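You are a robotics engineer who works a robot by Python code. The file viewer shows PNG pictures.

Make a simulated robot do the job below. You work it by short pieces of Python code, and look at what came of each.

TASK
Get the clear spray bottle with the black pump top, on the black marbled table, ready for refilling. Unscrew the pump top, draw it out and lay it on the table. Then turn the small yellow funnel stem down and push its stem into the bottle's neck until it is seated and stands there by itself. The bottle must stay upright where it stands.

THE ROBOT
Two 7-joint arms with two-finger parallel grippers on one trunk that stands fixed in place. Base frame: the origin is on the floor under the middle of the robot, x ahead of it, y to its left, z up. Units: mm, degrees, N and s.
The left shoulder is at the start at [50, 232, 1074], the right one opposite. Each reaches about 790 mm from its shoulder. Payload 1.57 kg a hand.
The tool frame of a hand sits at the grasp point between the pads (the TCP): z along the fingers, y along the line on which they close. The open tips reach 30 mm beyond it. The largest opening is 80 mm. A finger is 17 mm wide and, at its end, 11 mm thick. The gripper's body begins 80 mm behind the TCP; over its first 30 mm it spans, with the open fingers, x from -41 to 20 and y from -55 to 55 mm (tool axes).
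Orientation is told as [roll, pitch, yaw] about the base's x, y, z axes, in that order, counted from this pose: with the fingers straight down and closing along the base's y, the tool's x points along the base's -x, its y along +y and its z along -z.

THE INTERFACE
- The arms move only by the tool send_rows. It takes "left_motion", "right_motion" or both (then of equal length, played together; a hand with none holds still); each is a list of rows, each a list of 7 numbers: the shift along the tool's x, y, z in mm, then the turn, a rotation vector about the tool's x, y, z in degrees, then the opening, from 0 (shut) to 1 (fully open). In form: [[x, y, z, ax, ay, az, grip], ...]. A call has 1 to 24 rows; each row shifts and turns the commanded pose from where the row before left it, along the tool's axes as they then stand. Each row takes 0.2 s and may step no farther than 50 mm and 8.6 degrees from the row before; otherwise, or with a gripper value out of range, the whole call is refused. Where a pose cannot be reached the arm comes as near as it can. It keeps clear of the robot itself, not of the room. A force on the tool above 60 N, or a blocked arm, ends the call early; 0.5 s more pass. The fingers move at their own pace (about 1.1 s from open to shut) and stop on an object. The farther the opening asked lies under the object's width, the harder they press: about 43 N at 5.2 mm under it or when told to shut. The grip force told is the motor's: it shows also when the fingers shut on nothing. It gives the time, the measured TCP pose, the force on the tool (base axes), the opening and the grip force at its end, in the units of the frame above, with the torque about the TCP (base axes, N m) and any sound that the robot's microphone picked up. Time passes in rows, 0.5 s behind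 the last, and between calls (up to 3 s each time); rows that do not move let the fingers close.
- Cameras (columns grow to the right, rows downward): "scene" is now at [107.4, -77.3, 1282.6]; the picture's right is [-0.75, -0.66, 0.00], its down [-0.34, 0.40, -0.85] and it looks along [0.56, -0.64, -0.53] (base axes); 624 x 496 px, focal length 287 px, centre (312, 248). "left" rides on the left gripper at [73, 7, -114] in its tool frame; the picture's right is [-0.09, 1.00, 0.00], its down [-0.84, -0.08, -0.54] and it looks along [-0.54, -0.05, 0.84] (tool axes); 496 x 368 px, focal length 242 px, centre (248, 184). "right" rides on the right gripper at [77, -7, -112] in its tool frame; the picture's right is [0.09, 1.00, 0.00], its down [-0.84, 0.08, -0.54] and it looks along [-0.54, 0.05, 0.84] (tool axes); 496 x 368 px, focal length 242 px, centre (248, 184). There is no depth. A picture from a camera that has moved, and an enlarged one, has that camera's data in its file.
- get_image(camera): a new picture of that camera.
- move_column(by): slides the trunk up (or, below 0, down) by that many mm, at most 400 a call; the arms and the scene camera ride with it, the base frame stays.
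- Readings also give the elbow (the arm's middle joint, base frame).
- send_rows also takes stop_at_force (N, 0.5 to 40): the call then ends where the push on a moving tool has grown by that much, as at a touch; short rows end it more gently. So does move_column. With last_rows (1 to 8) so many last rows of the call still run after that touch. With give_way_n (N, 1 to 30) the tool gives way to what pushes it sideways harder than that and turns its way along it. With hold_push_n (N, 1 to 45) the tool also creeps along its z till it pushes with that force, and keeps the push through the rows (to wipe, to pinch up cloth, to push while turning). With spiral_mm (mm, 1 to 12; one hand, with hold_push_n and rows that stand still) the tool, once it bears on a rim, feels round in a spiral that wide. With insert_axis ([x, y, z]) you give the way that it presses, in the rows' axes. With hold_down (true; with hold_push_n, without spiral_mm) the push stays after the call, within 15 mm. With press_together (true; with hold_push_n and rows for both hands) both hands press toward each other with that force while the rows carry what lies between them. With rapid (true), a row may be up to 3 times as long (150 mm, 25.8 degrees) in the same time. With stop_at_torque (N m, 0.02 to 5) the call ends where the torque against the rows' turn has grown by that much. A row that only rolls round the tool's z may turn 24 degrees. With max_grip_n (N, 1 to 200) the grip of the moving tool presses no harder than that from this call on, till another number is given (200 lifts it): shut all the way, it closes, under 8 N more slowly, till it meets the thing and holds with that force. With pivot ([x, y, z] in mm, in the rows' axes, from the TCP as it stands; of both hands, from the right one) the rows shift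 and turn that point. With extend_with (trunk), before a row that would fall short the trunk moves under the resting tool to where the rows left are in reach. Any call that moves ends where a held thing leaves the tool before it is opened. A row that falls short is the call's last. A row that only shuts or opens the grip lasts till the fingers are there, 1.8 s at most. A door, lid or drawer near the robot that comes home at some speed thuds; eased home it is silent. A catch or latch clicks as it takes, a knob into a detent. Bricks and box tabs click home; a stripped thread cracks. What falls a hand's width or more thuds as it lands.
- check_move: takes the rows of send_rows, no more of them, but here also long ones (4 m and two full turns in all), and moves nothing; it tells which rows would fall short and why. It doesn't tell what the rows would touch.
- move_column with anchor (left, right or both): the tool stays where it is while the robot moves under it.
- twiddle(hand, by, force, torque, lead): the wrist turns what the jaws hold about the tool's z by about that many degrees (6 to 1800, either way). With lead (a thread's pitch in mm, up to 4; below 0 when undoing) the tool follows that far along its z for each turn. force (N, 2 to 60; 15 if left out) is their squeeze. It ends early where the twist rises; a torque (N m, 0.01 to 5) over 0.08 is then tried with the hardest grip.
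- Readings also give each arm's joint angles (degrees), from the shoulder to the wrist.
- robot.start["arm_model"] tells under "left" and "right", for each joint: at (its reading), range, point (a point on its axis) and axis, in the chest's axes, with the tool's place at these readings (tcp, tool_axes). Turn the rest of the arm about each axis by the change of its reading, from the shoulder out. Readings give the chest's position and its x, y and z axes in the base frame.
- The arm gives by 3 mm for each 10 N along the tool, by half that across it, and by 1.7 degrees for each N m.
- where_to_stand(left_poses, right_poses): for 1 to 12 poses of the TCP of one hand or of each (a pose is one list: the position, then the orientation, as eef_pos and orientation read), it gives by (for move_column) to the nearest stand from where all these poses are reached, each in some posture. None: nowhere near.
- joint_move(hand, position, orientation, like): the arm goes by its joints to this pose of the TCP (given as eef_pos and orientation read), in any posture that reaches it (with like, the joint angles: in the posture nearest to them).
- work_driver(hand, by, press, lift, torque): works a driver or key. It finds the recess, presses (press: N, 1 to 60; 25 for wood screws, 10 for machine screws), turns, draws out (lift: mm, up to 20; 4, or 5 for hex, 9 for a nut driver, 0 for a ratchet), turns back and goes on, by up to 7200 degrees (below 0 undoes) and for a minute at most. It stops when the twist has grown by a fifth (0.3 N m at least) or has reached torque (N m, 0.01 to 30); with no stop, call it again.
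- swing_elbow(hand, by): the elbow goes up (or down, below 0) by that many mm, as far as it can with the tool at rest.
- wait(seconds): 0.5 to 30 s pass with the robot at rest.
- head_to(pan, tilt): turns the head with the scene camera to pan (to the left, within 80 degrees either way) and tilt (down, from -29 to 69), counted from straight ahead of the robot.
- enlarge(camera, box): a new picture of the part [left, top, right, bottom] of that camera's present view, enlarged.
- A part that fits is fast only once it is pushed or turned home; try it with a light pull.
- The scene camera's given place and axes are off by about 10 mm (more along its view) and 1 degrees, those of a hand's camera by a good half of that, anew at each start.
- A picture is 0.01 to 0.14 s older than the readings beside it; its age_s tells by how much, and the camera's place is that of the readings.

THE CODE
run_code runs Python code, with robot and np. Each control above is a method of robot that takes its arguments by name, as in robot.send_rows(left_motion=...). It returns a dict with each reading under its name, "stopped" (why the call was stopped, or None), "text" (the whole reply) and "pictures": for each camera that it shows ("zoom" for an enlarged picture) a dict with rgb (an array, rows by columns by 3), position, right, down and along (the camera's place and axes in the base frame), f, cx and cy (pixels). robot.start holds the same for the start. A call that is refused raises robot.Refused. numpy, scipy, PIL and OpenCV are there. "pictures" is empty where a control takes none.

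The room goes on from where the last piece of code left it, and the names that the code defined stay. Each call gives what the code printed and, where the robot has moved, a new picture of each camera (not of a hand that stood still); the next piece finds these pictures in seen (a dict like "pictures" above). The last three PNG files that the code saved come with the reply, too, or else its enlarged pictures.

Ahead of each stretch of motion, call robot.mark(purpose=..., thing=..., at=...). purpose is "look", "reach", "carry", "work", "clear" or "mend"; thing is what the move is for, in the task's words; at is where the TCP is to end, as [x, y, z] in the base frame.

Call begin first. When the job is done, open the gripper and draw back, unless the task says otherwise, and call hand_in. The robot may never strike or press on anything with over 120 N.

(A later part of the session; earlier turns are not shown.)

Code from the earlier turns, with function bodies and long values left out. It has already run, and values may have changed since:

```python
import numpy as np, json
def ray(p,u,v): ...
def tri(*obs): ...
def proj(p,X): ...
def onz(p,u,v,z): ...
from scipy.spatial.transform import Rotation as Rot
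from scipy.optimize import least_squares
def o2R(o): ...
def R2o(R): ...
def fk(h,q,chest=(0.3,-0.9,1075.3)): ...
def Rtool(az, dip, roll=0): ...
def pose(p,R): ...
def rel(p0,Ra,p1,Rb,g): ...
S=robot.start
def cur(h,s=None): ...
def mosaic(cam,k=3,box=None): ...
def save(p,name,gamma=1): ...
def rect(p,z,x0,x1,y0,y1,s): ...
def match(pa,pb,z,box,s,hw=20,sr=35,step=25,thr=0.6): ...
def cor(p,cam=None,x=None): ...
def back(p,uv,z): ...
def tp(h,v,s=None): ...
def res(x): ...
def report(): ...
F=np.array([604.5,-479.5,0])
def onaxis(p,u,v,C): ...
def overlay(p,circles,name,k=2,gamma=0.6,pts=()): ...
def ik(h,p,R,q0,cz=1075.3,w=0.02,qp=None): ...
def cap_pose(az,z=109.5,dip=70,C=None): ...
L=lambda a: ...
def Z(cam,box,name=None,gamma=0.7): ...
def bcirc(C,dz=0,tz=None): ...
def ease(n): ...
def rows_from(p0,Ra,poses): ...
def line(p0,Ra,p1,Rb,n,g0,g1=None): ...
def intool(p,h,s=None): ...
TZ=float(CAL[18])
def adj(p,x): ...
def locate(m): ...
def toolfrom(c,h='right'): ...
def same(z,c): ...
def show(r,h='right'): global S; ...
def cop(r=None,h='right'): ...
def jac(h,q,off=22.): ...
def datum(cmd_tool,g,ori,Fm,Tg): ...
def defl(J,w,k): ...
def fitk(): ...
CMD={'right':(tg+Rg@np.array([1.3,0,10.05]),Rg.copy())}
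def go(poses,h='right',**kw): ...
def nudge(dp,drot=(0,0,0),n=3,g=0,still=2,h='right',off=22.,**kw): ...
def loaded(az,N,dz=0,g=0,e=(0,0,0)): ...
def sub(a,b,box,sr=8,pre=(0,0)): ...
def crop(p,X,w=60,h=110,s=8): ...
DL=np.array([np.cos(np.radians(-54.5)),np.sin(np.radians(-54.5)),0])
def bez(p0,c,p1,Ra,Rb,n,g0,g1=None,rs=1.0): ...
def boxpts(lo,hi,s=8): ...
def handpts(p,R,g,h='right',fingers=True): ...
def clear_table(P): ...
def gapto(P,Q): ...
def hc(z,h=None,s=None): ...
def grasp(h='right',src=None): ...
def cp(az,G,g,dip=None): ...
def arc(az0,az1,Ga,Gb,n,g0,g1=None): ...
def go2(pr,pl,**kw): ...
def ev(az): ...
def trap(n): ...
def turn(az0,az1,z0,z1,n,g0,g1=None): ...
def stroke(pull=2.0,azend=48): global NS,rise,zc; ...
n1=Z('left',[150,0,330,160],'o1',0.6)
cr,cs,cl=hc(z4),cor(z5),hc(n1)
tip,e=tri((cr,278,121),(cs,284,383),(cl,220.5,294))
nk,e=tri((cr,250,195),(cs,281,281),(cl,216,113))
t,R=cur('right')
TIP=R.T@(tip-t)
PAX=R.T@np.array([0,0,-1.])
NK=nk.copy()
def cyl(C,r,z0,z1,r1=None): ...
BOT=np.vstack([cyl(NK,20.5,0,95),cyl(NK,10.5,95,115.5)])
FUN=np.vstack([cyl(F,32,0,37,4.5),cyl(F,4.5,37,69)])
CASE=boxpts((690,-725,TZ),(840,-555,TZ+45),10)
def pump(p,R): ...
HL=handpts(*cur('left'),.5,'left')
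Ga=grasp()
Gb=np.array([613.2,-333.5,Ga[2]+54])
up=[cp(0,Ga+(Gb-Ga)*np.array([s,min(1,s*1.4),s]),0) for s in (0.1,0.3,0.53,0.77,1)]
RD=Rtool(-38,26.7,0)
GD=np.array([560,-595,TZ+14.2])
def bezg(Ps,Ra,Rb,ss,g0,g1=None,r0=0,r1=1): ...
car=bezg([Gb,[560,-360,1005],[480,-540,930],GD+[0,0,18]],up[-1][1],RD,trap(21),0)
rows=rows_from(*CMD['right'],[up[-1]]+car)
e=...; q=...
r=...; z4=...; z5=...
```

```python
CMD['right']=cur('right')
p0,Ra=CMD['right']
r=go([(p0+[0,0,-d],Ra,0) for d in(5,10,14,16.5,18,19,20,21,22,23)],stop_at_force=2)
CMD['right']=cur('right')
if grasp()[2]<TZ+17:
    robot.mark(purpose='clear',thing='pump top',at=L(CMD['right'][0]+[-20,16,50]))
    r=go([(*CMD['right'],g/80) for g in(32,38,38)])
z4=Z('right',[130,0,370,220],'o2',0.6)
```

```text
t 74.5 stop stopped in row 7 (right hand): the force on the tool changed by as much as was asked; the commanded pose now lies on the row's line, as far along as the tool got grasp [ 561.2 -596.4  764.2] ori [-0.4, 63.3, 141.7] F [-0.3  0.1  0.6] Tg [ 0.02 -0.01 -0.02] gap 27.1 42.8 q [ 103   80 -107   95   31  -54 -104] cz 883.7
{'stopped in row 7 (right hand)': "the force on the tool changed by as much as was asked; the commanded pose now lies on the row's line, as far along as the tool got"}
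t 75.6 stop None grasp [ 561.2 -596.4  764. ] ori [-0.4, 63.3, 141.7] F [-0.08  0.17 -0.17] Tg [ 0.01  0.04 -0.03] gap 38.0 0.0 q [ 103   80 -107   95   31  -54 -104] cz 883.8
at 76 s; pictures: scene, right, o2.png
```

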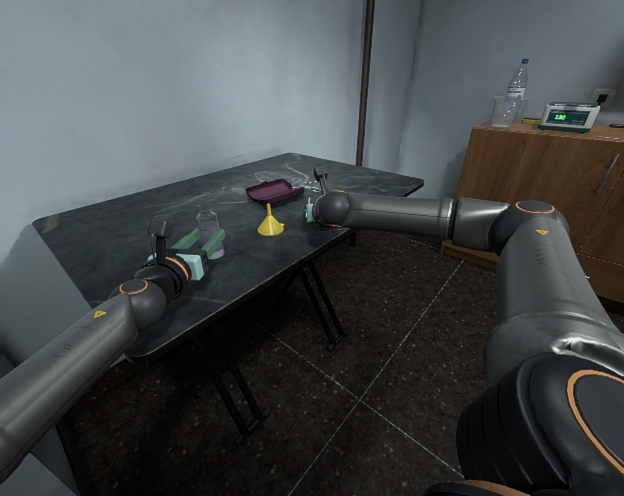

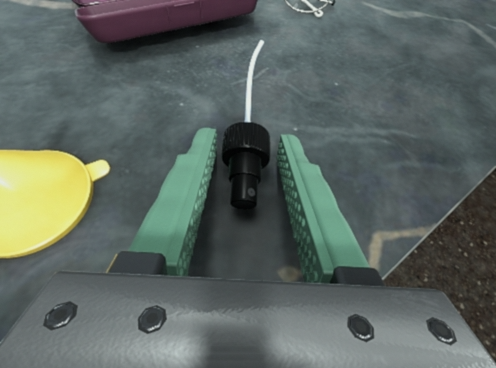

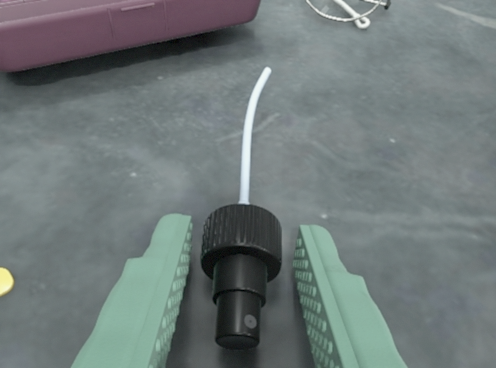

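```python
c=hc(dict(seen['right']),'right');tab=onz(c,101,167,TZ+2);print(tab,np.degrees(np.arctan2(*(tab-F)[[1,0]])),np.linalg.norm((tab-F)[:2]))
PUMP=pump(*cur('right'))
CMD['right']=cur('right')
RF=Rtool(-30,27,0);GF=F+[0,0,TZ+54];GP=GF-RF[:,2]*30
ps=bezg([grasp(),grasp()+[-12,10,75],GP-RF[:,2]*55+[0,-5,0],GP],CMD['right'][1],RF,ease(11),38/80,30/80)
print([(clear_table(handpts(*x)),gapto(handpts(*x),FUN),round(gapto(handpts(*x),PUMP)-14.2,1)) for x in ps])
ck=robot.check_move(right_motion=rows_from(*CMD['right'],ps))['text'];print(ck)
if ck.startswith('every') and min(gapto(handpts(*x),PUMP) for x in ps)>17.5 and min(gapto(handpts(*x),FUN) for x in ps)>12:
    robot.mark(purpose='reach',thing='small yellow funnel',at=L(GF-RF[:,2]*22))
    r=go(ps)
    z4=Z('right',[140,60,360,223]);overlay(hc(z4),[(F+[0,0,TZ],31.7),(F+[0,0,TZ+37],4.5),(F+[0,0,TZ+68.5],3.5)],'o1',gamma=0.8)
    z5=Z('scene',[250,150,400,270],'o2',0.6)
```

```text
[ 606.9 -519.9  750.9] -86.60028584087678 40.47122434520604
[(13.9, 62.2, 3.8), (27.8, 63.9, 5.3), (42.5, 63.0, 14.0), (55.3, 58.1, 26.4), (64.6, 41.1, 37.0), (69.6, 28.9, 51.9), (70.5, 27.8, 66.7), (68.2, 29.1, 77.4), (64.1, 26.3, 82.8), (59.7, 21.8, 83.9), (56.4, 17.5, 83.1)]
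every row is in reach
t 78.2 stop None grasp [ 580.4 -464.1  814.6] ori [0.2, 63.0, 150.3] F [0.  0.1 0. ] Tg [-0.   -0.02 -0.  ] gap 29.0 0.1 q [ 107   72 -103  107   36  -68 -104] cz 884.0
at 78 s; pictures: scene, right, o1.png, o2.png
```

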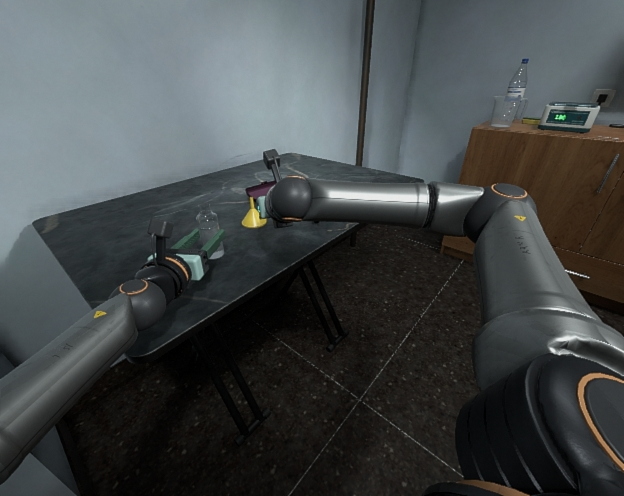

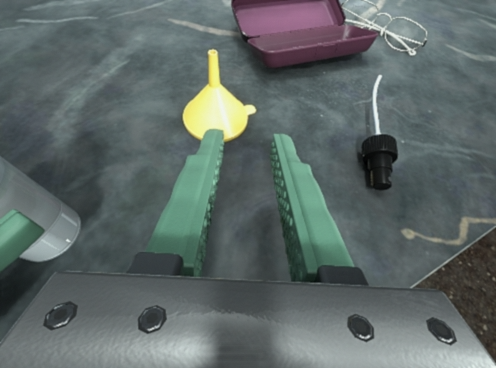

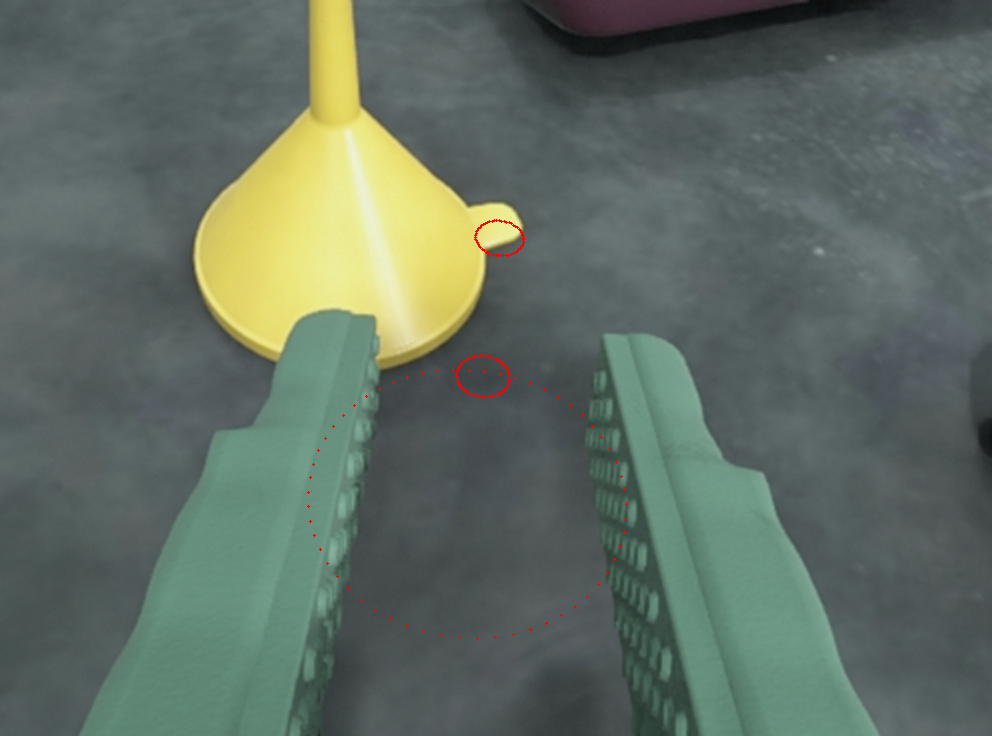

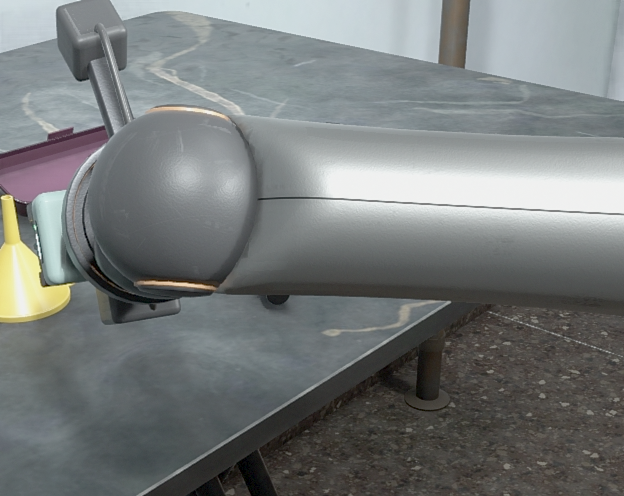

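```python
print(r['text'][-400:])
z4=Z('right',[150,40,300,151],'o1',0.8);z5=Z('scene',[210,180,314,263],'o2',0.7);n1=Z('left',[200,40,400,188],'o3',0.7)
print(onz(hc(dict(seen['right']),'right'),215.5,116,TZ+2),onz(hc(dict(seen['right']),'right'),380,150,TZ+14))
```

```text
_finger_gap: 29.0
right_finger_force: 0.1
right_joint angles: [107.1, 72.2, -103.2, 107.3, 35.9, -68.2, -103.7]
right_elbow: [155.6, -508.1, 910.8]
right joints allow a turn about the tool's z of: [290.0, -70.0]
trunk travel left (down, up): [-52.0, 391.0]
chest position: [-0.2, -1.2, 884.0]
chest axes: [[1.0, 0.0, 0.0001], [0.0, 1.0, 0.0001], [-0.0001, -0.0001, 1.0]]
head pan, tilt: [-49.0, 31.7]
[ 672.8 -482.4  750.9] [ 562.6 -598.7  762.9]
at 78 s; pictures: o1.png, o2.png, o3.png
```

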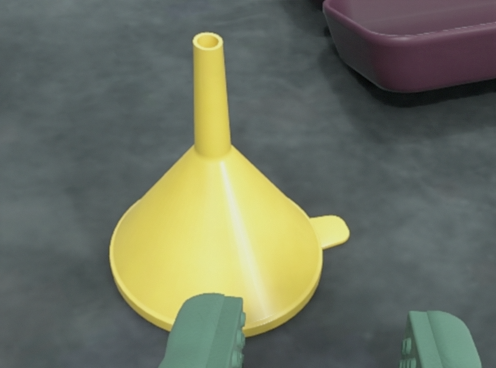

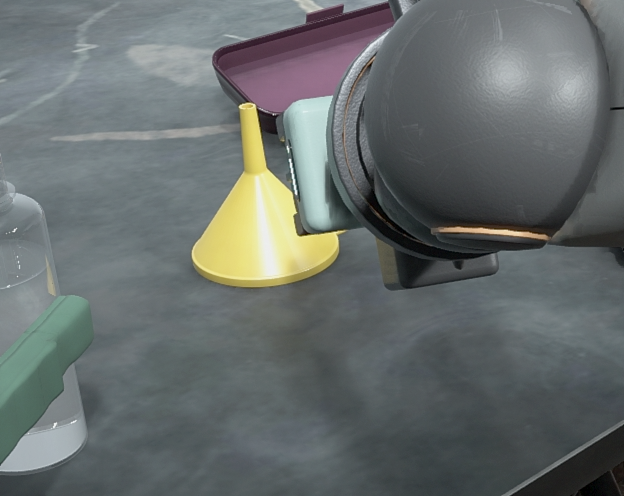

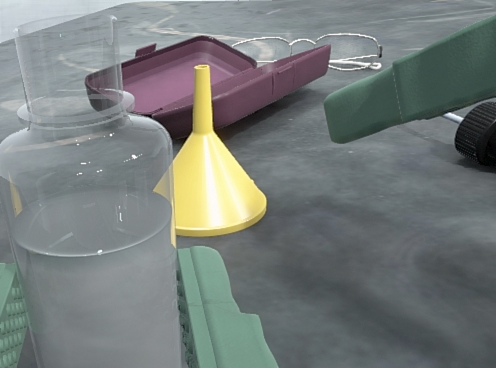

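```python
ft,e=tri((hc(z4),208,40.5),(cor(z5),247.5,105),(hc(n1),202,67));print(ft,e)
print(onz(hc(z4),208,40.5,TZ+68.7),onz(hc(z4),216.5,250,TZ+3.5))
F=np.array([ft[0],ft[1],0]);tab=onz(hc(z4),337,229,TZ+2);TABAZ=np.degrees(np.arctan2(*(tab-F)[[1,0]]));print('tab',TABAZ)
FUN=np.vstack([cyl(F,32,0,37,4.5),cyl(F,4.5,37,69)])
CMD['right']=cur('right')
RF=Rtool(-25,27,0);GF=F+[0,0,TZ+54];GP=GF-RF[:,2]*0
ps=bezg([grasp(),GF-RF[:,2]*45,GF],CMD['right'][1],RF,ease(7),30/80,28/80)
print([(clear_table(handpts(*x)),gapto(handpts(*x),FUN),gapto(handpts(*x),BOT),gapto(handpts(*x),HL)) for x in ps])
print(robot.check_move(right_motion=rows_from(*CMD['right'],ps))['text'])
```

```text
[ 673.1 -483.2  817. ] [0.5, 0.8, 0.4]
[ 673.  -482.9  817.6] [ 672.  -482.1  752.4]
tab -99.58485362839649
[(55.7, 66.2, 70.9, 66.8), (56.9, 52.6, 60.8, 57.4), (56.7, 36.3, 50.5, 47.1), (54.6, 20.8, 43.5, 37.9), (50.6, 10.6, 41.5, 34.9), (46.1, 9.4, 41.8, 35.5), (42.8, 9.6, 42.4, 36.2)]
every row is in reach
at 78 s; pictures: scene
```

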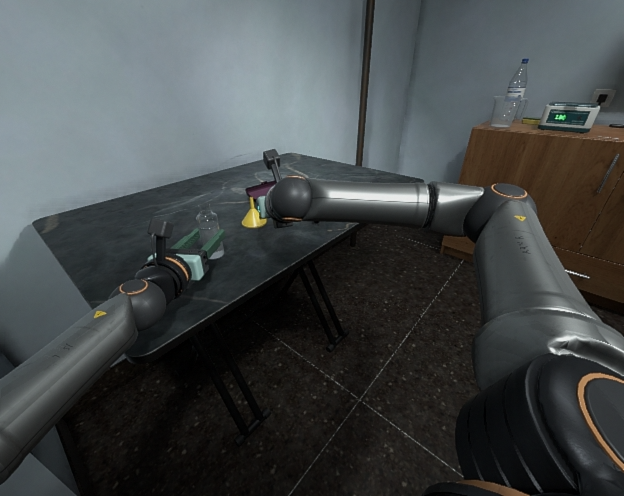

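```python
RF=Rtool(-22,27,0)
ps=bezg([grasp(),GF-RF[:,2]*45,GF],CMD['right'][1],RF,ease(7),30/80,24/80)
robot.mark(purpose='reach',thing='small yellow funnel',at=L(GF-RF[:,2]*22))
r=go(ps)
def fcirc(C,z): return [(C+[0,0,z],31.7),(C+[0,0,z+37],4.5),(C+[0,0,z+68.5],3.5)]
z4=Z('right',[140,90,360,253]);overlay(hc(z4),fcirc(F,TZ),'o1',gamma=0.8,pts=[tp('right',[0,0,22])])
n1=Z('left',[200,40,400,188],'o3',0.7)
```

```text
t 80.2 stop None grasp [ 672.5 -483.2  804.3] ori [0.3, 63.1, 158.2] F [-0.6  0.9  1. ] Tg [ 0.01  0.02 -0.03] gap 23.0 0.1 q [ 102   61 -102   81   43  -48 -116] cz 884.0
at 80 s; pictures: scene, right, o1.png, o3.png
```

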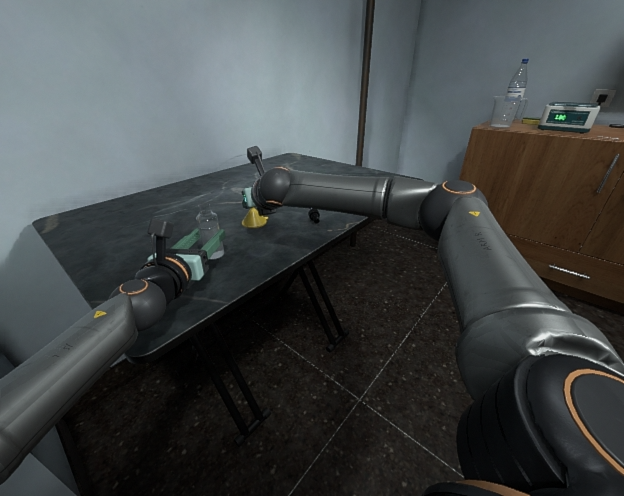

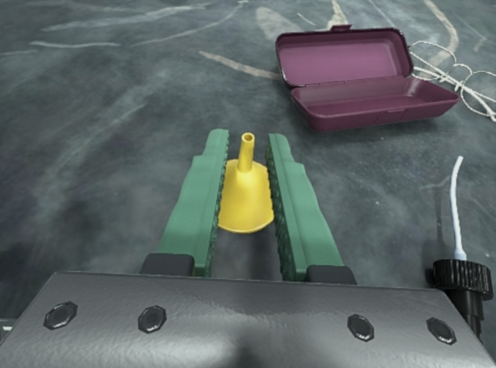

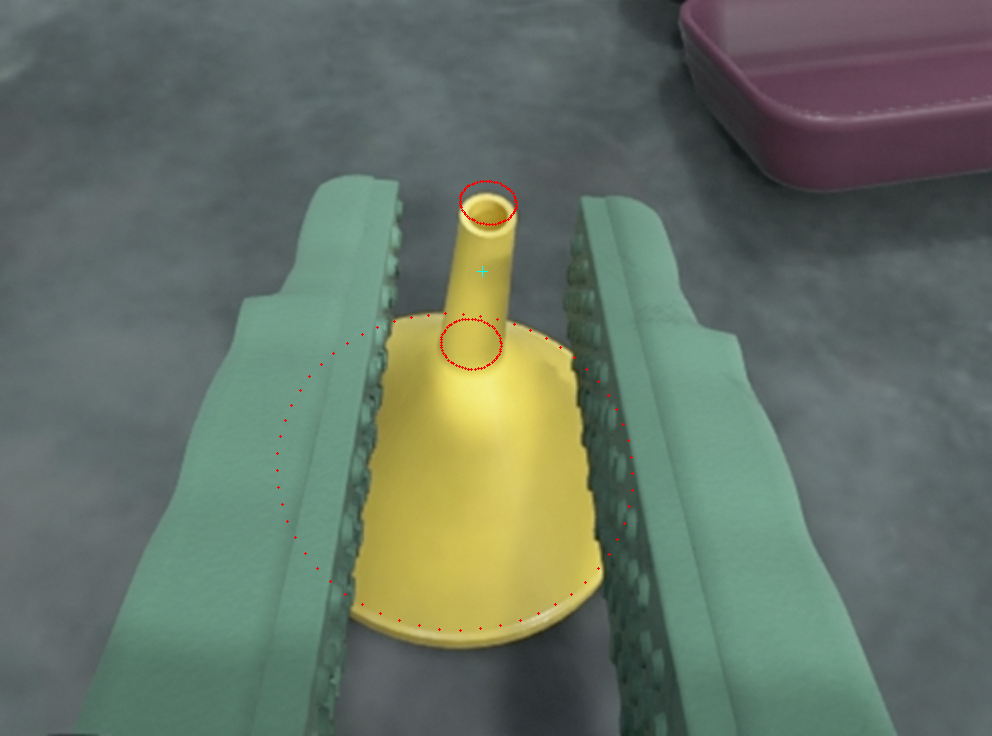

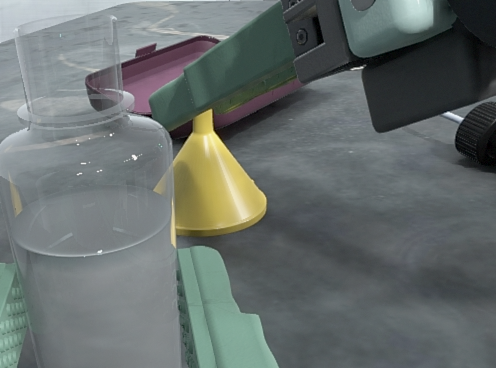

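```python
CMD['right']=cur('right');CMD['left']=cur('left')
r=go([(CMD['right'][0]+[0,0,-1.5],CMD['right'][1],14/80),(CMD['right'][0]+[0,0,-1.5],CMD['right'][1],0)],max_grip_n=22)
z4=Z('right',[140,90,360,253],'o1',0.8);n1=Z('left',[200,40,400,188],'o3',0.7)
t,R=cur('right');FT=(FUN-t)@R;FM=R.T@(F+[0,0,TZ+1.8]-t)
H=np.array([560,-254,945.]);RH=Rtool(15,27,0);GH=H-RH@FM+RH[:,2]*22
RLH=Rtool(-54.5,0,0)
ss=ease(18)
pr=bezg([grasp(),grasp()+[0,0,150],GH+[25,-90,5],GH],CMD['right'][1],RH,ss,0,r0=0.15)
gl=grasp('left')
pl=[(*CMD['left'],g/80) for g in(42,48,56)]+bezg([gl,gl-DL*110+[0,0,10],H-DL*70+[0,0,-15],H-DL*48],CMD['left'][1],RLH,ease(15),60/80,1)
for a,b in zip(pr,pl):
    A=handpts(a[0],a[1],.1);Bq=handpts(*b,'left');Fq=FT@a[1].T+a[0]
    print(gapto(A,Bq),gapto(A,BOT),gapto(Fq,BOT),gapto(Fq,Bq),gapto(Bq,BOT),clear_table(Bq))
print(robot.check_move(right_motion=rows_from(*CMD['right'],pr),left_motion=rows_from(*CMD['left'],pl))['text'])
RLI=Rtool(-54.5,0,180)
print(robot.check_move(left_motion=rows_from(*CMD['left'],[(H-DL*22,RLH,1),(H-DL*22,Rtool(-54.5,0,-90),1),(H-DL*22,RLI,1),(np.r_[NK[:2],945]-DL*23,RLI,1),(np.r_[NK[:2],890]-DL*23,RLI,1)]))['text'])
```

```text
t 81.3 stop None grasp [ 673.6 -483.1  803.4] ori [0.4, 63.1, 158.4] F [ 0.3 -0.5 -0.2] Tg [ 0.01  0.01 -0.01] gap 8.9 24.7 q [ 102   61 -102   81   42  -48 -116] cz 884.0
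44.6 48.4 115.5 132.2 1.1 20.1
49.9 47.6 114.0 127.5 2.9 20.1
59.0 47.2 110.6 122.1 6.8 20.1
76.1 53.9 104.5 125.0 9.8 21.1
94.6 62.9 95.1 131.2 16.3 23.6
110.4 76.8 82.5 138.0 28.4 28.7
121.6 93.7 71.5 142.6 44.1 36.6
127.2 101.6 61.7 142.7 60.8 47.8
126.9 98.3 53.0 137.8 77.3 61.6
121.4 99.6 53.5 128.1 92.3 77.4
112.1 105.0 61.4 114.3 106.6 93.9
100.9 112.1 68.6 97.9 119.7 110.0
89.9 117.9 73.5 80.4 130.7 124.3
80.8 122.2 76.7 63.5 138.7 136.0
73.6 126.7 80.3 48.9 142.7 144.7
66.5 131.0 84.7 37.8 144.3 150.4
58.8 134.7 88.6 29.4 144.3 153.6
52.2 137.3 91.6 24.7 143.7 155.1
every row is in reach
left hand would fall short: row 4 (row 4: joint 2 at its end (1 is at the shoulder); short by 5.0 mm and 0.0 degrees; another posture of the arm reaches the last pose; with extend_with the robot looks for a place from which the rows are in reach)
at 81 s; pictures: scene, right, o1.png, o3.png
```

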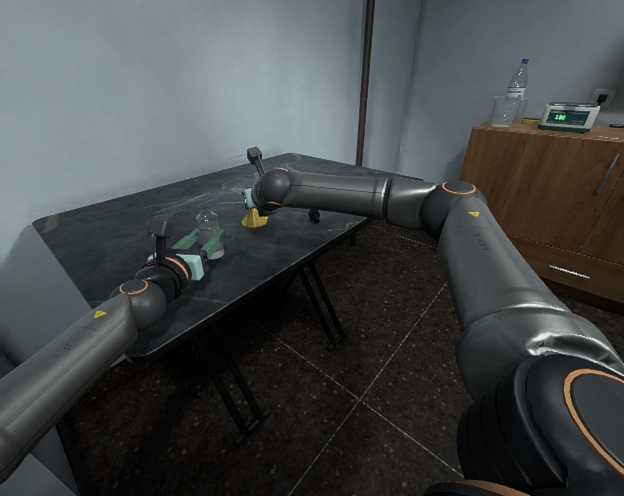

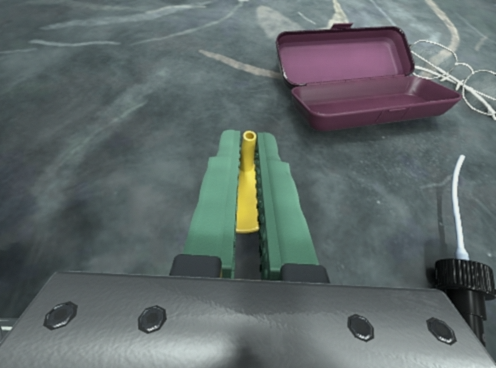

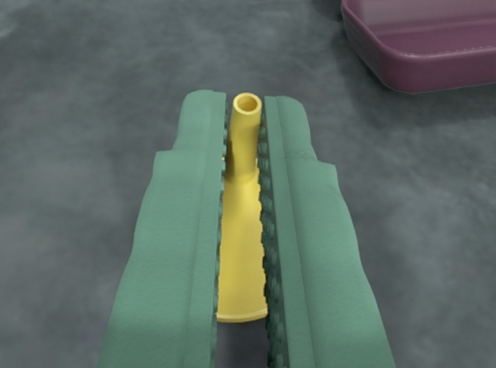

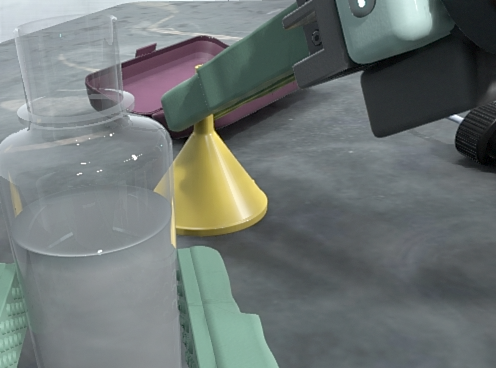

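```python
for bk in(23,24,25,26):
    print(bk,robot.check_move(left_motion=rows_from(*CMD['left'],[(H-DL*22,RLH,1),(H-DL*22,Rtool(-54.5,0,-90),1),(H-DL*22,RLI,1),(np.r_[NK[:2],942]-DL*(bk+2),RLI,1),(np.r_[NK[:2],890]-DL*bk,RLI,1)]))['text'][:140])
robot.mark(purpose='carry',thing='small yellow funnel, to hand it to the left hand',at=L(pr[-1][0]))
r=go2(pr,pl)
z5=Z('scene',[110,60,290,203],'o2',0.7)
```

```text
23 every row is in reach
24 every row is in reach
25 every row is in reach
26 every row is in reach
t 85.4 stop None grasp [ 532.  -215.3  945.9] ori [-107.6, 89.8, 17.7] F [0.2 0.1 0.1] Tg [0.02 0.07 0.02] gap 77.6 0.1 q [105   8 -96  90   8 -27 -82] cz 884.2
t 85.4 stop None grasp [ 560.8 -255.6  998.9] ori [-0.1, 62.7, -165.3] F [ 0.   0.3 -0.1] Tg [-0.03  0.03 -0.05] gap 8.9 23.9 q [ 124   62  -88  104   82  -62 -146] cz 884.2
at 85 s; pictures: scene, right, left, o2.png
```

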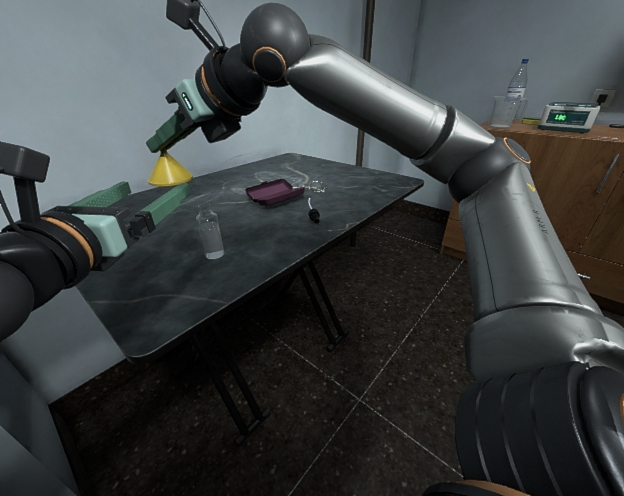

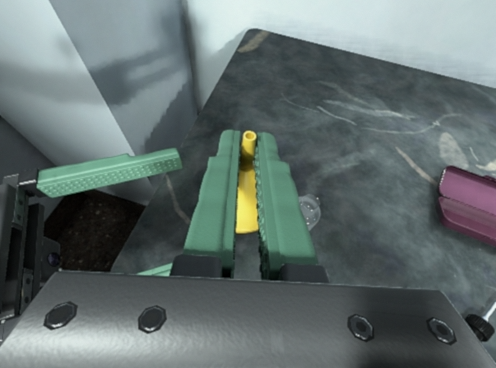

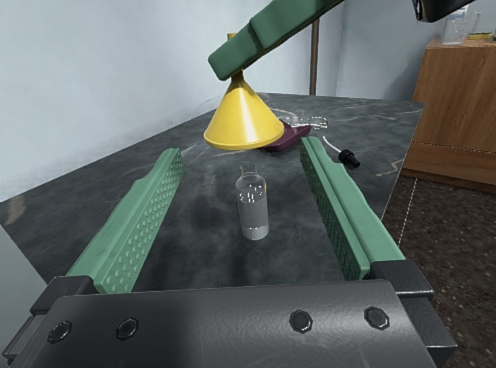

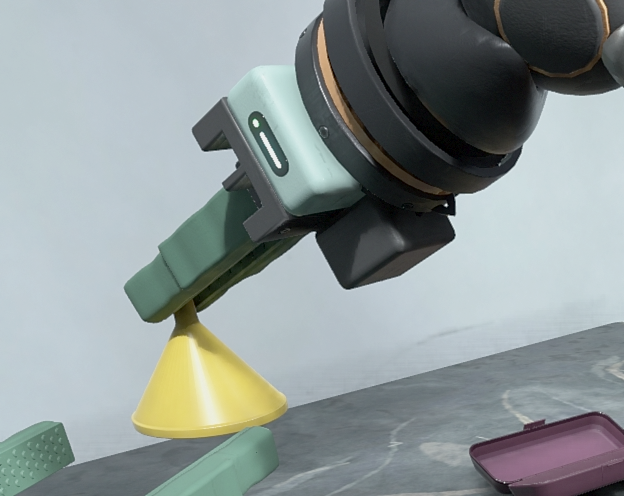

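```python
n1=Z('left',[150,20,340,161])
Hc=H*[1,1,0]
overlay(hc(n1),fcirc(Hc,943.2)+[(Hc+[0,0,946.7],31.7)],'o1',gamma=0.8,pts=[tp('left',[8.5,39.9,30]),tp('left',[8.5,-39.9,30])])
z5=Z('scene',[110,125,214,208]);overlay(cor(z5),fcirc(Hc,943.2)+[(Hc+[0,0,946.7],31.7)],'o2',gamma=0.8,pts=[tp('left',[8.5,39.9,30]),tp('left',[8.5,-39.9,30]),tp('left',[-8.5,-39.9,30])])
```

```text
at 85 s; pictures: o1.png, o2.png
```

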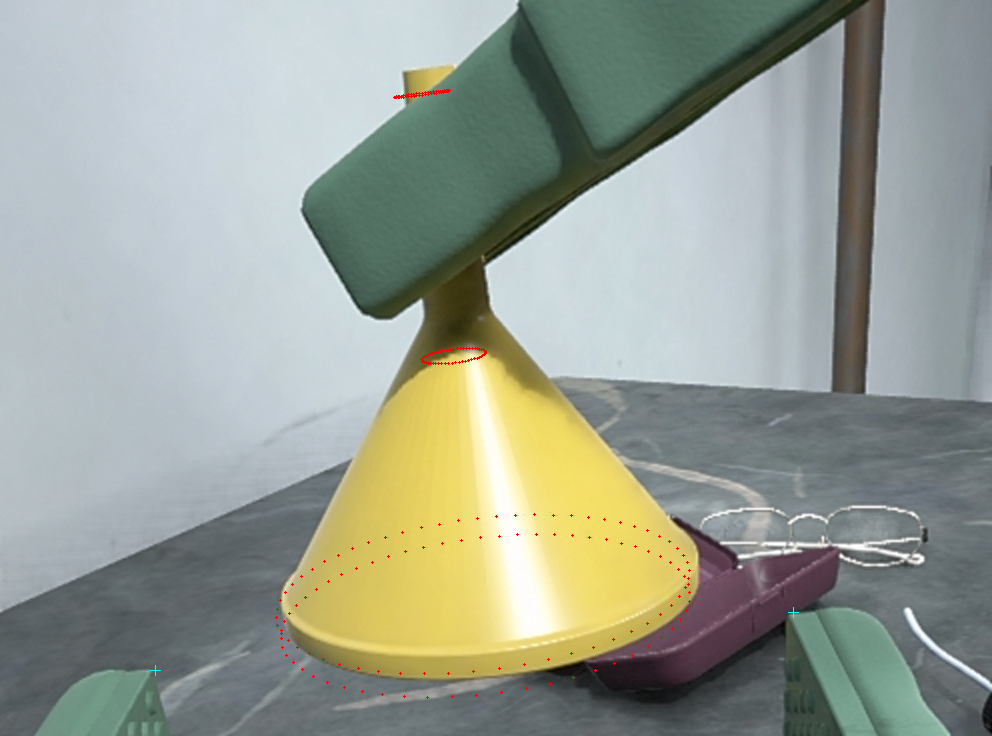

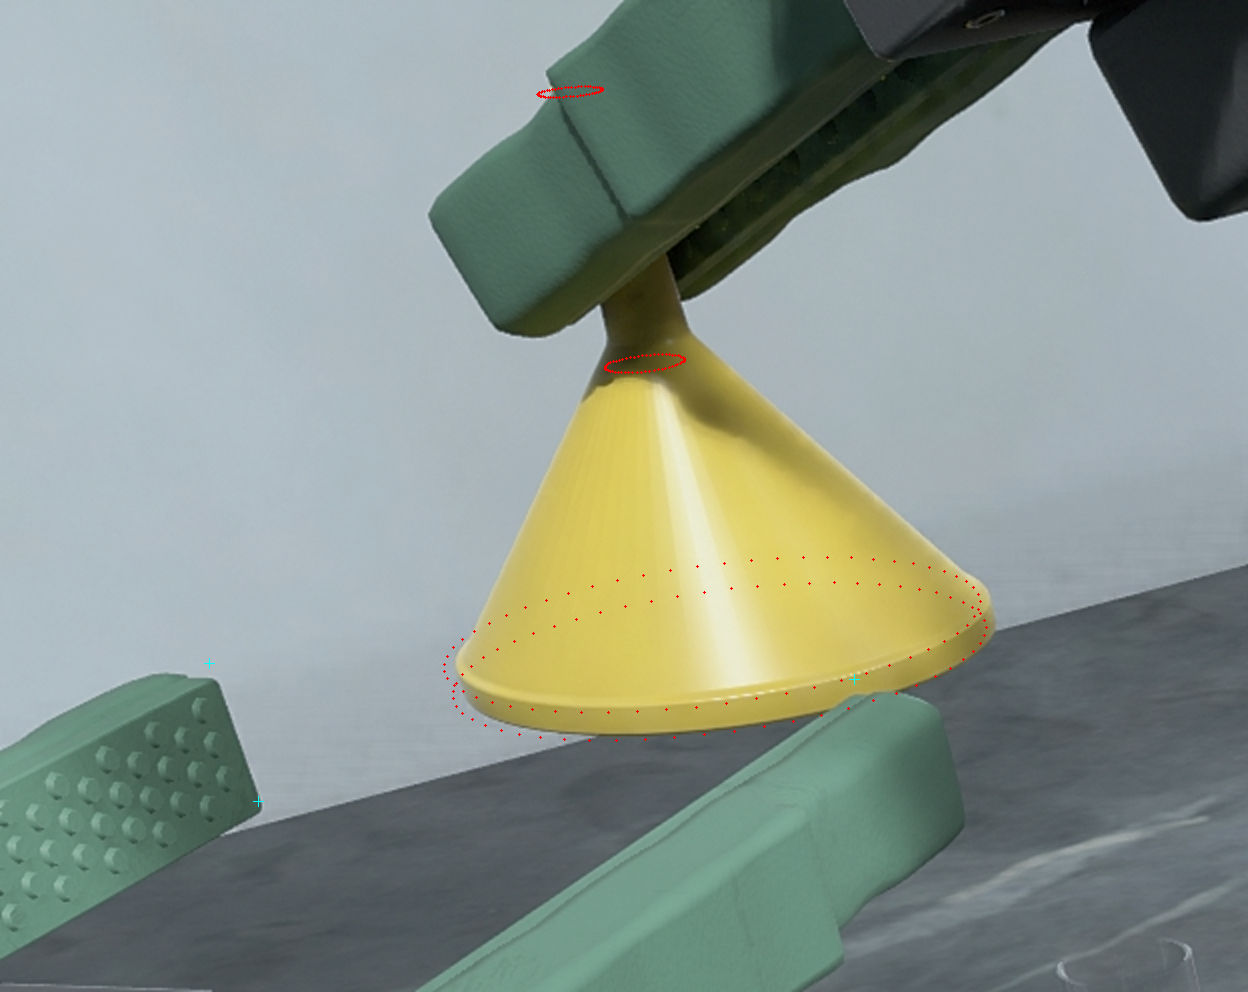

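```python
from scipy.spatial import ConvexHull
def fhull(p,C,n):
    th=np.linspace(0,2*np.pi,120,endpoint=False);a=np.cross(n,[0.3,0.9,0.1]);a/=np.linalg.norm(a);b=np.cross(n,a);ring=np.outer(np.cos(th),a)+np.outer(np.sin(th),b)
    uv=proj(p,np.vstack([C+31.7*ring,C+n*3.3+31.7*ring,C+n*39+4.6*ring]));return ConvexHull(uv).equations
def ffit(obs,C0,sg,extra=()):
    def un(x): n=np.array([x[3],x[4],sg]);return x[:3],n/np.linalg.norm(n)
    def f(x):
        C,n=un(x);r=[]
        for p,pts in obs:
            E=fhull(p,C,n);r.append((np.array(pts)@E[:,:2].T+E[:,2]).max(1))
        for p,d,uv in extra:r.append(proj(p,C+n*d)-uv)
        return np.concatenate(r)
    s=least_squares(f,np.r_[C0,0,0],x_scale=[1,1,1,.02,.02],diff_step=None,loss='soft_l1');print('fit rms',np.sqrt(np.mean(s.fun**2)).round(2));return un(s.x)
pl_=np.array([(282,600),(290,636),(340,667),(430,679),(520,674),(600,657),(670,623),(698,585),(697,555)])/2
ps_=np.array([(456,662),(468,700),(520,725),(620,736),(720,731),(800,718),(940,677),(994,628),(990,598)])/2
C1,n_1=ffit([(hc(n1),pl_)],H,1,[(hc(n1),39,(229,156)),(hc(n1),68.5,(214.5,34.5))]);print(C1,n_1)
C2,n_2=ffit([(cor(z5),ps_)],H,1,[(cor(z5),39,(324.5,169.5))]);print(C2,n_2)
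t,R=cur('left');print(R.T@(C1+n_1*1.8-t),R.T@n_1,R.T@(C2+n_2*1.8-t),R.T@n_2)
```

```text
fit rms 1.2
[ 558.81 -254.6   945.9 ] [-0.    0.01  1.  ]
fit rms 0.52
[ 560.06 -255.52  944.04] [-0.02  0.01  1.  ]
[ 1.73  0.87 69.58] [ 1.   -0.   -0.01] [-0.14  0.4  71.03] [ 1.    0.01 -0.02]
at 85 s; pictures: none, as the robot has not moved
```

```python
CMD['left']=cur('left');CMD['right']=cur('right');t,R=CMD['left']
p1=t+R@np.array([1.0,0.7,70.2-23.0])
robot.mark(purpose='reach',thing='rim of the small yellow funnel',at=L(p1))
r=go(line(t,R,p1,R,6,1,74/80),'left')
n1=Z('left',[130,30,360,200]);Ce=tp('left',[-1.8,0,23])
overlay(hc(n1),[(Ce,31.7),(Ce+[0,0,3.3],31.7),(Ce+[0,0,39],4.6)],'o1',gamma=0.8)
z5=Z('scene',[110,125,214,208],'o2',0.8);z4=Z('right',[130,110,350,273],'o3',0.8)
```

```text
t 87.0 stop None grasp [ 558.7 -254.   947.2] ori [-85.7, 89.8, 39.5] F [ 0.5 -0.1 -0.9] Tg [-0.02 -0.01 -0.02] gap 74.5 0.2 q [105  -1 -97  76   8 -21 -82] cz 884.2
at 87 s; pictures: scene, left, o1.png, o2.png, o3.png
```

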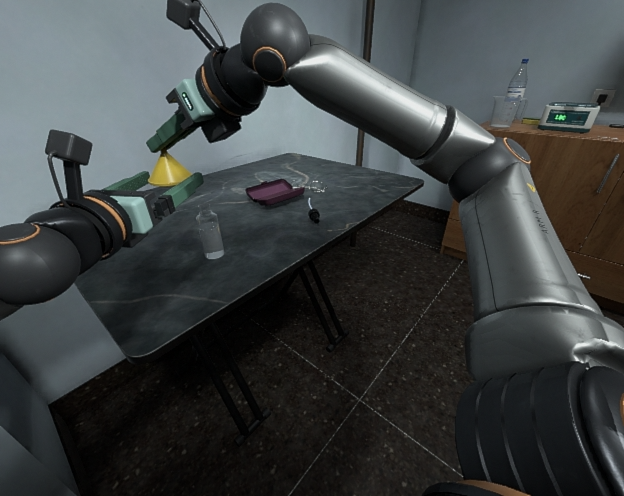

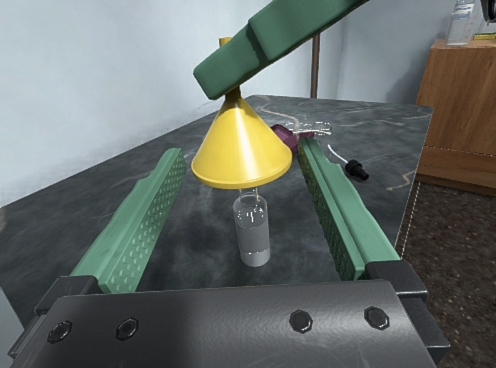

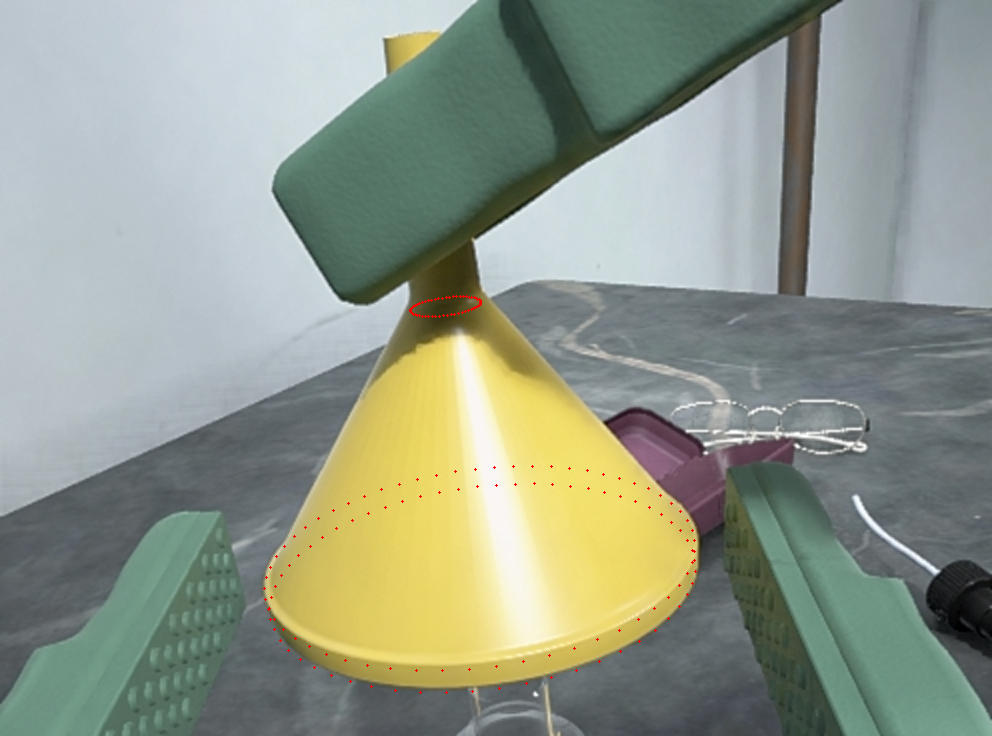

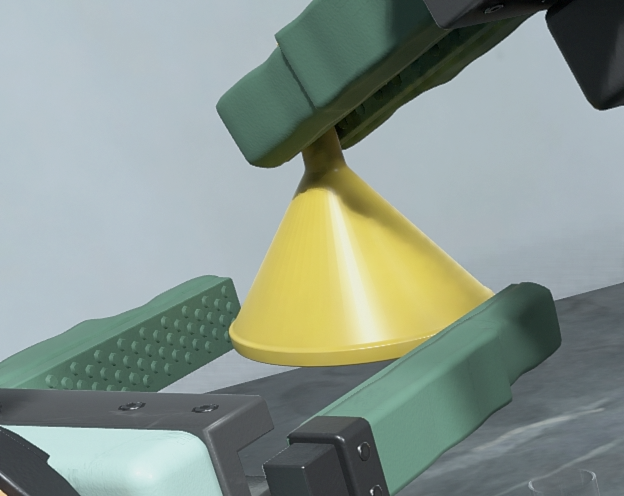

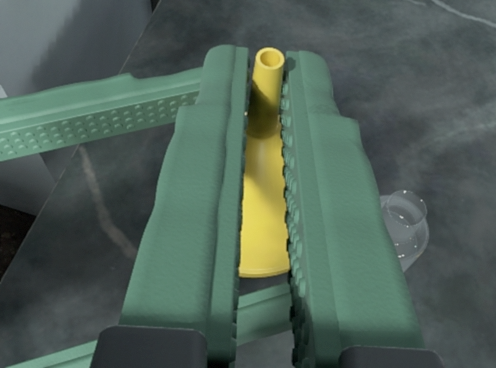

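```python
r=go([(*CMD['left'],0)],'left',max_grip_n=18);show(r)
n1=Z('left',[130,30,360,200],'o1',0.8)
zb=Z('scene',[160,190,264,273]);Bs=NK*[1,1,0]
overlay(cor(zb),[(Bs+[0,0,TZ+3],20.3),(Bs+[0,0,TZ+88],20.3),(NK,10.5)],'o2')
CMD['left']=cur('left');CMD['right']=cur('right')
FL=(np.vstack([cyl([0,0],32,0,39,4.5),cyl([0,0],4.5,39,69)])-[0,0,TZ+1.5])[:,[2,0,1]]+[0,0,23]
RB=Rtool(15,12,0);GB=Bs+[0,0,TZ+58]
g0=grasp()
pr=[(*CMD['right'],18/80)]+bezg([g0,g0-CMD['right'][1][:,2]*110+[0,-50,0],GB-RB[:,2]*120+[0,-90,60],GB-RB[:,2]*85,GB-RB[:,2]*45],CMD['right'][1],RB,ease(23),24/80,64/80)
gl=grasp('left');GI=np.r_[NK[:2],947]-DL*14
pl=[(*CMD['left'],0)]*24
for a,b in zip(pr,pl):
    A=handpts(*a);Bq=handpts(b[0],b[1],.8,'left');Fq=FL@b[1].T+b[0]
    print(gapto(A,Bq),gapto(A,BOT),gapto(A,Fq),clear_table(A),end=' | ')
print(robot.check_move(right_motion=rows_from(*CMD['right'],pr))['text'])
```

```text
t 87.9 stop None grasp [ 558.5 -254.3  947.2] ori [-78.7, 89.9, 46.4] F [-0.09 -0.41  0.14] Tg [0.02 0.   0.01] gap 62.7 14.4 q [105  -1 -97  76   8 -21 -82] cz 884.1
t 87.9 stop None grasp [ 561.1 -256.   998.8] ori [-0.4, 62.7, -165.5] F [0.2  0.19 0.05] Tg [ 0.03 -0.04 -0.04] gap 8.9 23.9 q [ 124   62  -88  104   82  -62 -146] cz 884.1
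37.9 135.4 3.4 238.6 | 42.7 137.6 3.1 241.9 | 41.6 141.4 1.8 245.2 | 41.5 144.9 13.1 247.3 | 40.8 147.4 24.4 247.2 | 38.2 148.4 37.2 244.3 | 36.1 147.6 48.1 238.1 | 36.6 144.8 52.7 228.6 | 40.7 139.6 55.6 215.9 | 44.7 132.7 58.9 200.7 | 50.4 122.8 61.6 183.7 | 54.7 112.5 66.1 165.8 | 60.8 101.9 72.2 147.7 | 68.5 89.3 79.3 130.3 | 76.9 77.9 86.8 114.3 | 84.5 66.8 93.9 100.1 | 90.9 56.6 100.6 88.2 | 95.8 49.0 105.9 75.7 | 99.7 42.9 109.8 66.8 | 99.9 37.9 112.6 60.1 | 94.2 34.1 107.3 55.3 | 89.8 30.9 103.1 51.9 | 86.6 28.5 100.1 49.8 | 84.5 26.5 98.1 48.5 | every row is in reach
at 88 s; pictures: scene, left, o1.png, o2.png
```

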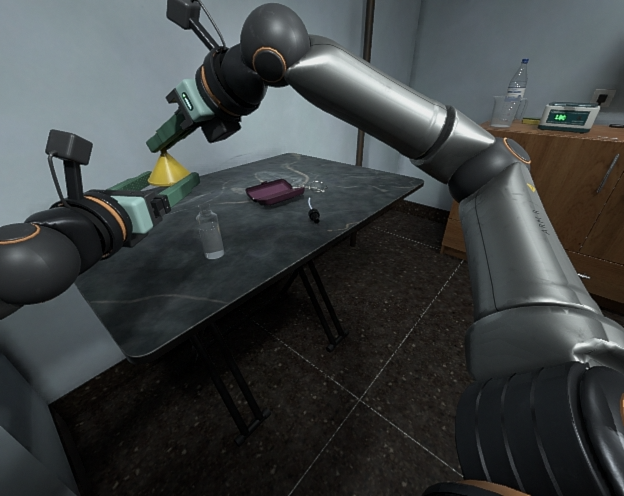

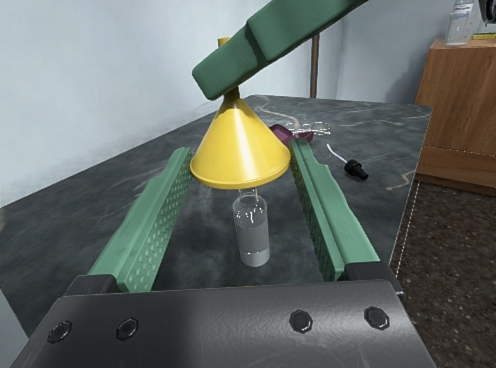

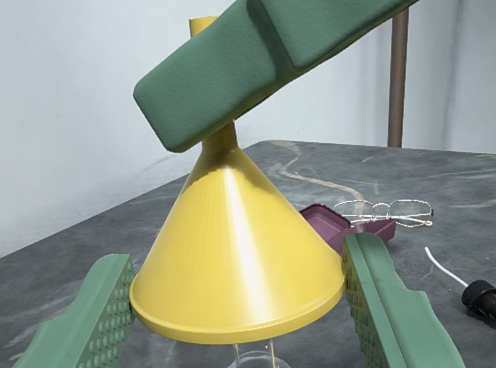

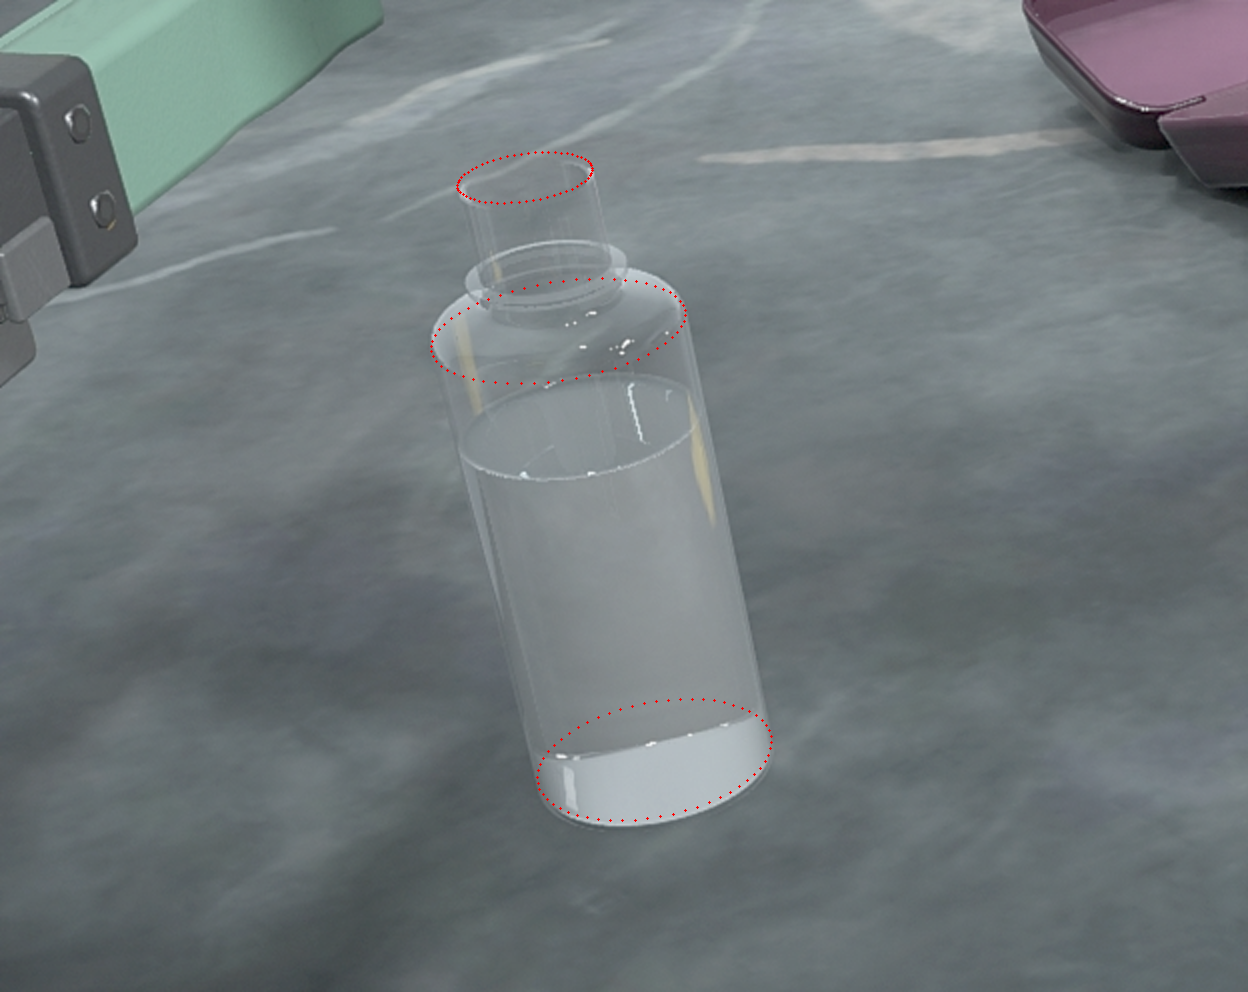

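```python
zr_=CMD['right'][1][:,2]
pr=[(*CMD['right'],22/80)]+bezg([g0,g0-zr_*70,g0-zr_*90+[-10,-70,-40],GB-RB[:,2]*125+[0,-70,40],GB-RB[:,2]*100,GB-RB[:,2]*50,GB+RB[:,2]*5],CMD['right'][1],RB,ease(23),24/80,64/80)
pr=[(a,b,min(64,22+3*i)/80) for i,(a,b,g) in enumerate(pr)]
GI=np.r_[NK[:2],943]-DL*3
pl=[(*CMD['left'],0)]*7
for s in trap(17):
    Rk=Rtool(-54.5,0,-180*s);pl.append((gl+(GI-gl)*s-Rk[:,2]*22,Rk,0))
cl_=[]
for a,b in zip(pr,pl):
    A=handpts(*a);Bq=handpts(b[0],b[1],.8,'left');Fq=FL@b[1].T+b[0]
    cl_.append((gapto(A,Bq),gapto(A,BOT),gapto(A,Fq),clear_table(A),gapto(Fq,BOT),gapto(Bq,BOT)))
cl_=np.array(cl_);print(cl_.T)
ck=robot.check_move(right_motion=rows_from(*CMD['right'],pr),left_motion=rows_from(*CMD['left'],pl))['text'];print(ck)
if ck.startswith('every') and (cl_.min(0)>[20,7,4,25,10,20]).all():
    robot.mark(purpose='carry',thing='small yellow funnel, turned stem down over the neck',at=L(pl[-1][0]))
    r=go2(pr,pl,rapid=True)
    z5=Z('scene',[140,140,280,252],'o2',0.7)
```

```text
[[ 37.6  43.2  42.1  41.7  41.5  38.7  32.7  27.3  30.8  34.7  51.1  73.4  90.6  82.7  71.9  66.9  69.4  72.3  75.7  74.6  62.5  55.2  48.5  44.4]
 [134.6 138.4 142.7 146.6 149.1 149.5 147.4 143.1 136.8 128.6 120.2 109.5  95.1  81.6  67.8  54.8  43.4  32.9  23.7  16.8  12.5  11.7  11.6  11.7]
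 [  5.4   6.5   6.9  12.   21.4  32.8  43.2  44.3  44.8  49.   62.4  80.5  96.6  90.1  84.1  81.4  83.   87.9  93.7  82.8  69.8  64.1  63.1  63.7]
 [238.6 241.9 245.2 247.6 247.9 245.  238.3 227.4 212.6 194.5 174.3 153.3 132.8 114.   97.6  84.1  72.2  62.7  55.4  49.9  45.7  42.4  39.9  38.1]
 [ 93.8  93.8  93.8  93.8  93.8  93.8  93.8  92.1  88.6  83.4  77.6  71.5  65.8  60.9  57.5  55.3  55.1  56.6  53.5  39.4  25.1  13.5  11.3  11.8]
 [106.4 106.4 106.4 106.4 106.4 106.4 106.4 102.5  95.1  85.8  75.7  66.2  58.   51.6  47.8  43.9  41.1  41.6  45.1  50.9  58.3  65.1  70.5  73.3]]
every row is in reach
t 93.6 stop None grasp [ 612.5 -322.9  943.9] ori [-67.9, -89.7, 13.6] F [-1.1 -0.6  0.1] Tg [ 0.   -0.01  0.04] gap 58.6 15.4 q [ 97 -24 -87  34  58  -6  36] cz 884.1
t 93.6 stop None grasp [ 619.8 -322.3  805.6] ori [-0.6, 77.9, -165.6] F [-0.3  1.  -0.4] Tg [-0.03  0.01 -0.02] gap 63.6 0.0 q [  96   74 -102  106   19  -17 -106] cz 884.1
at 94 s; pictures: scene, right, left, o2.png
```

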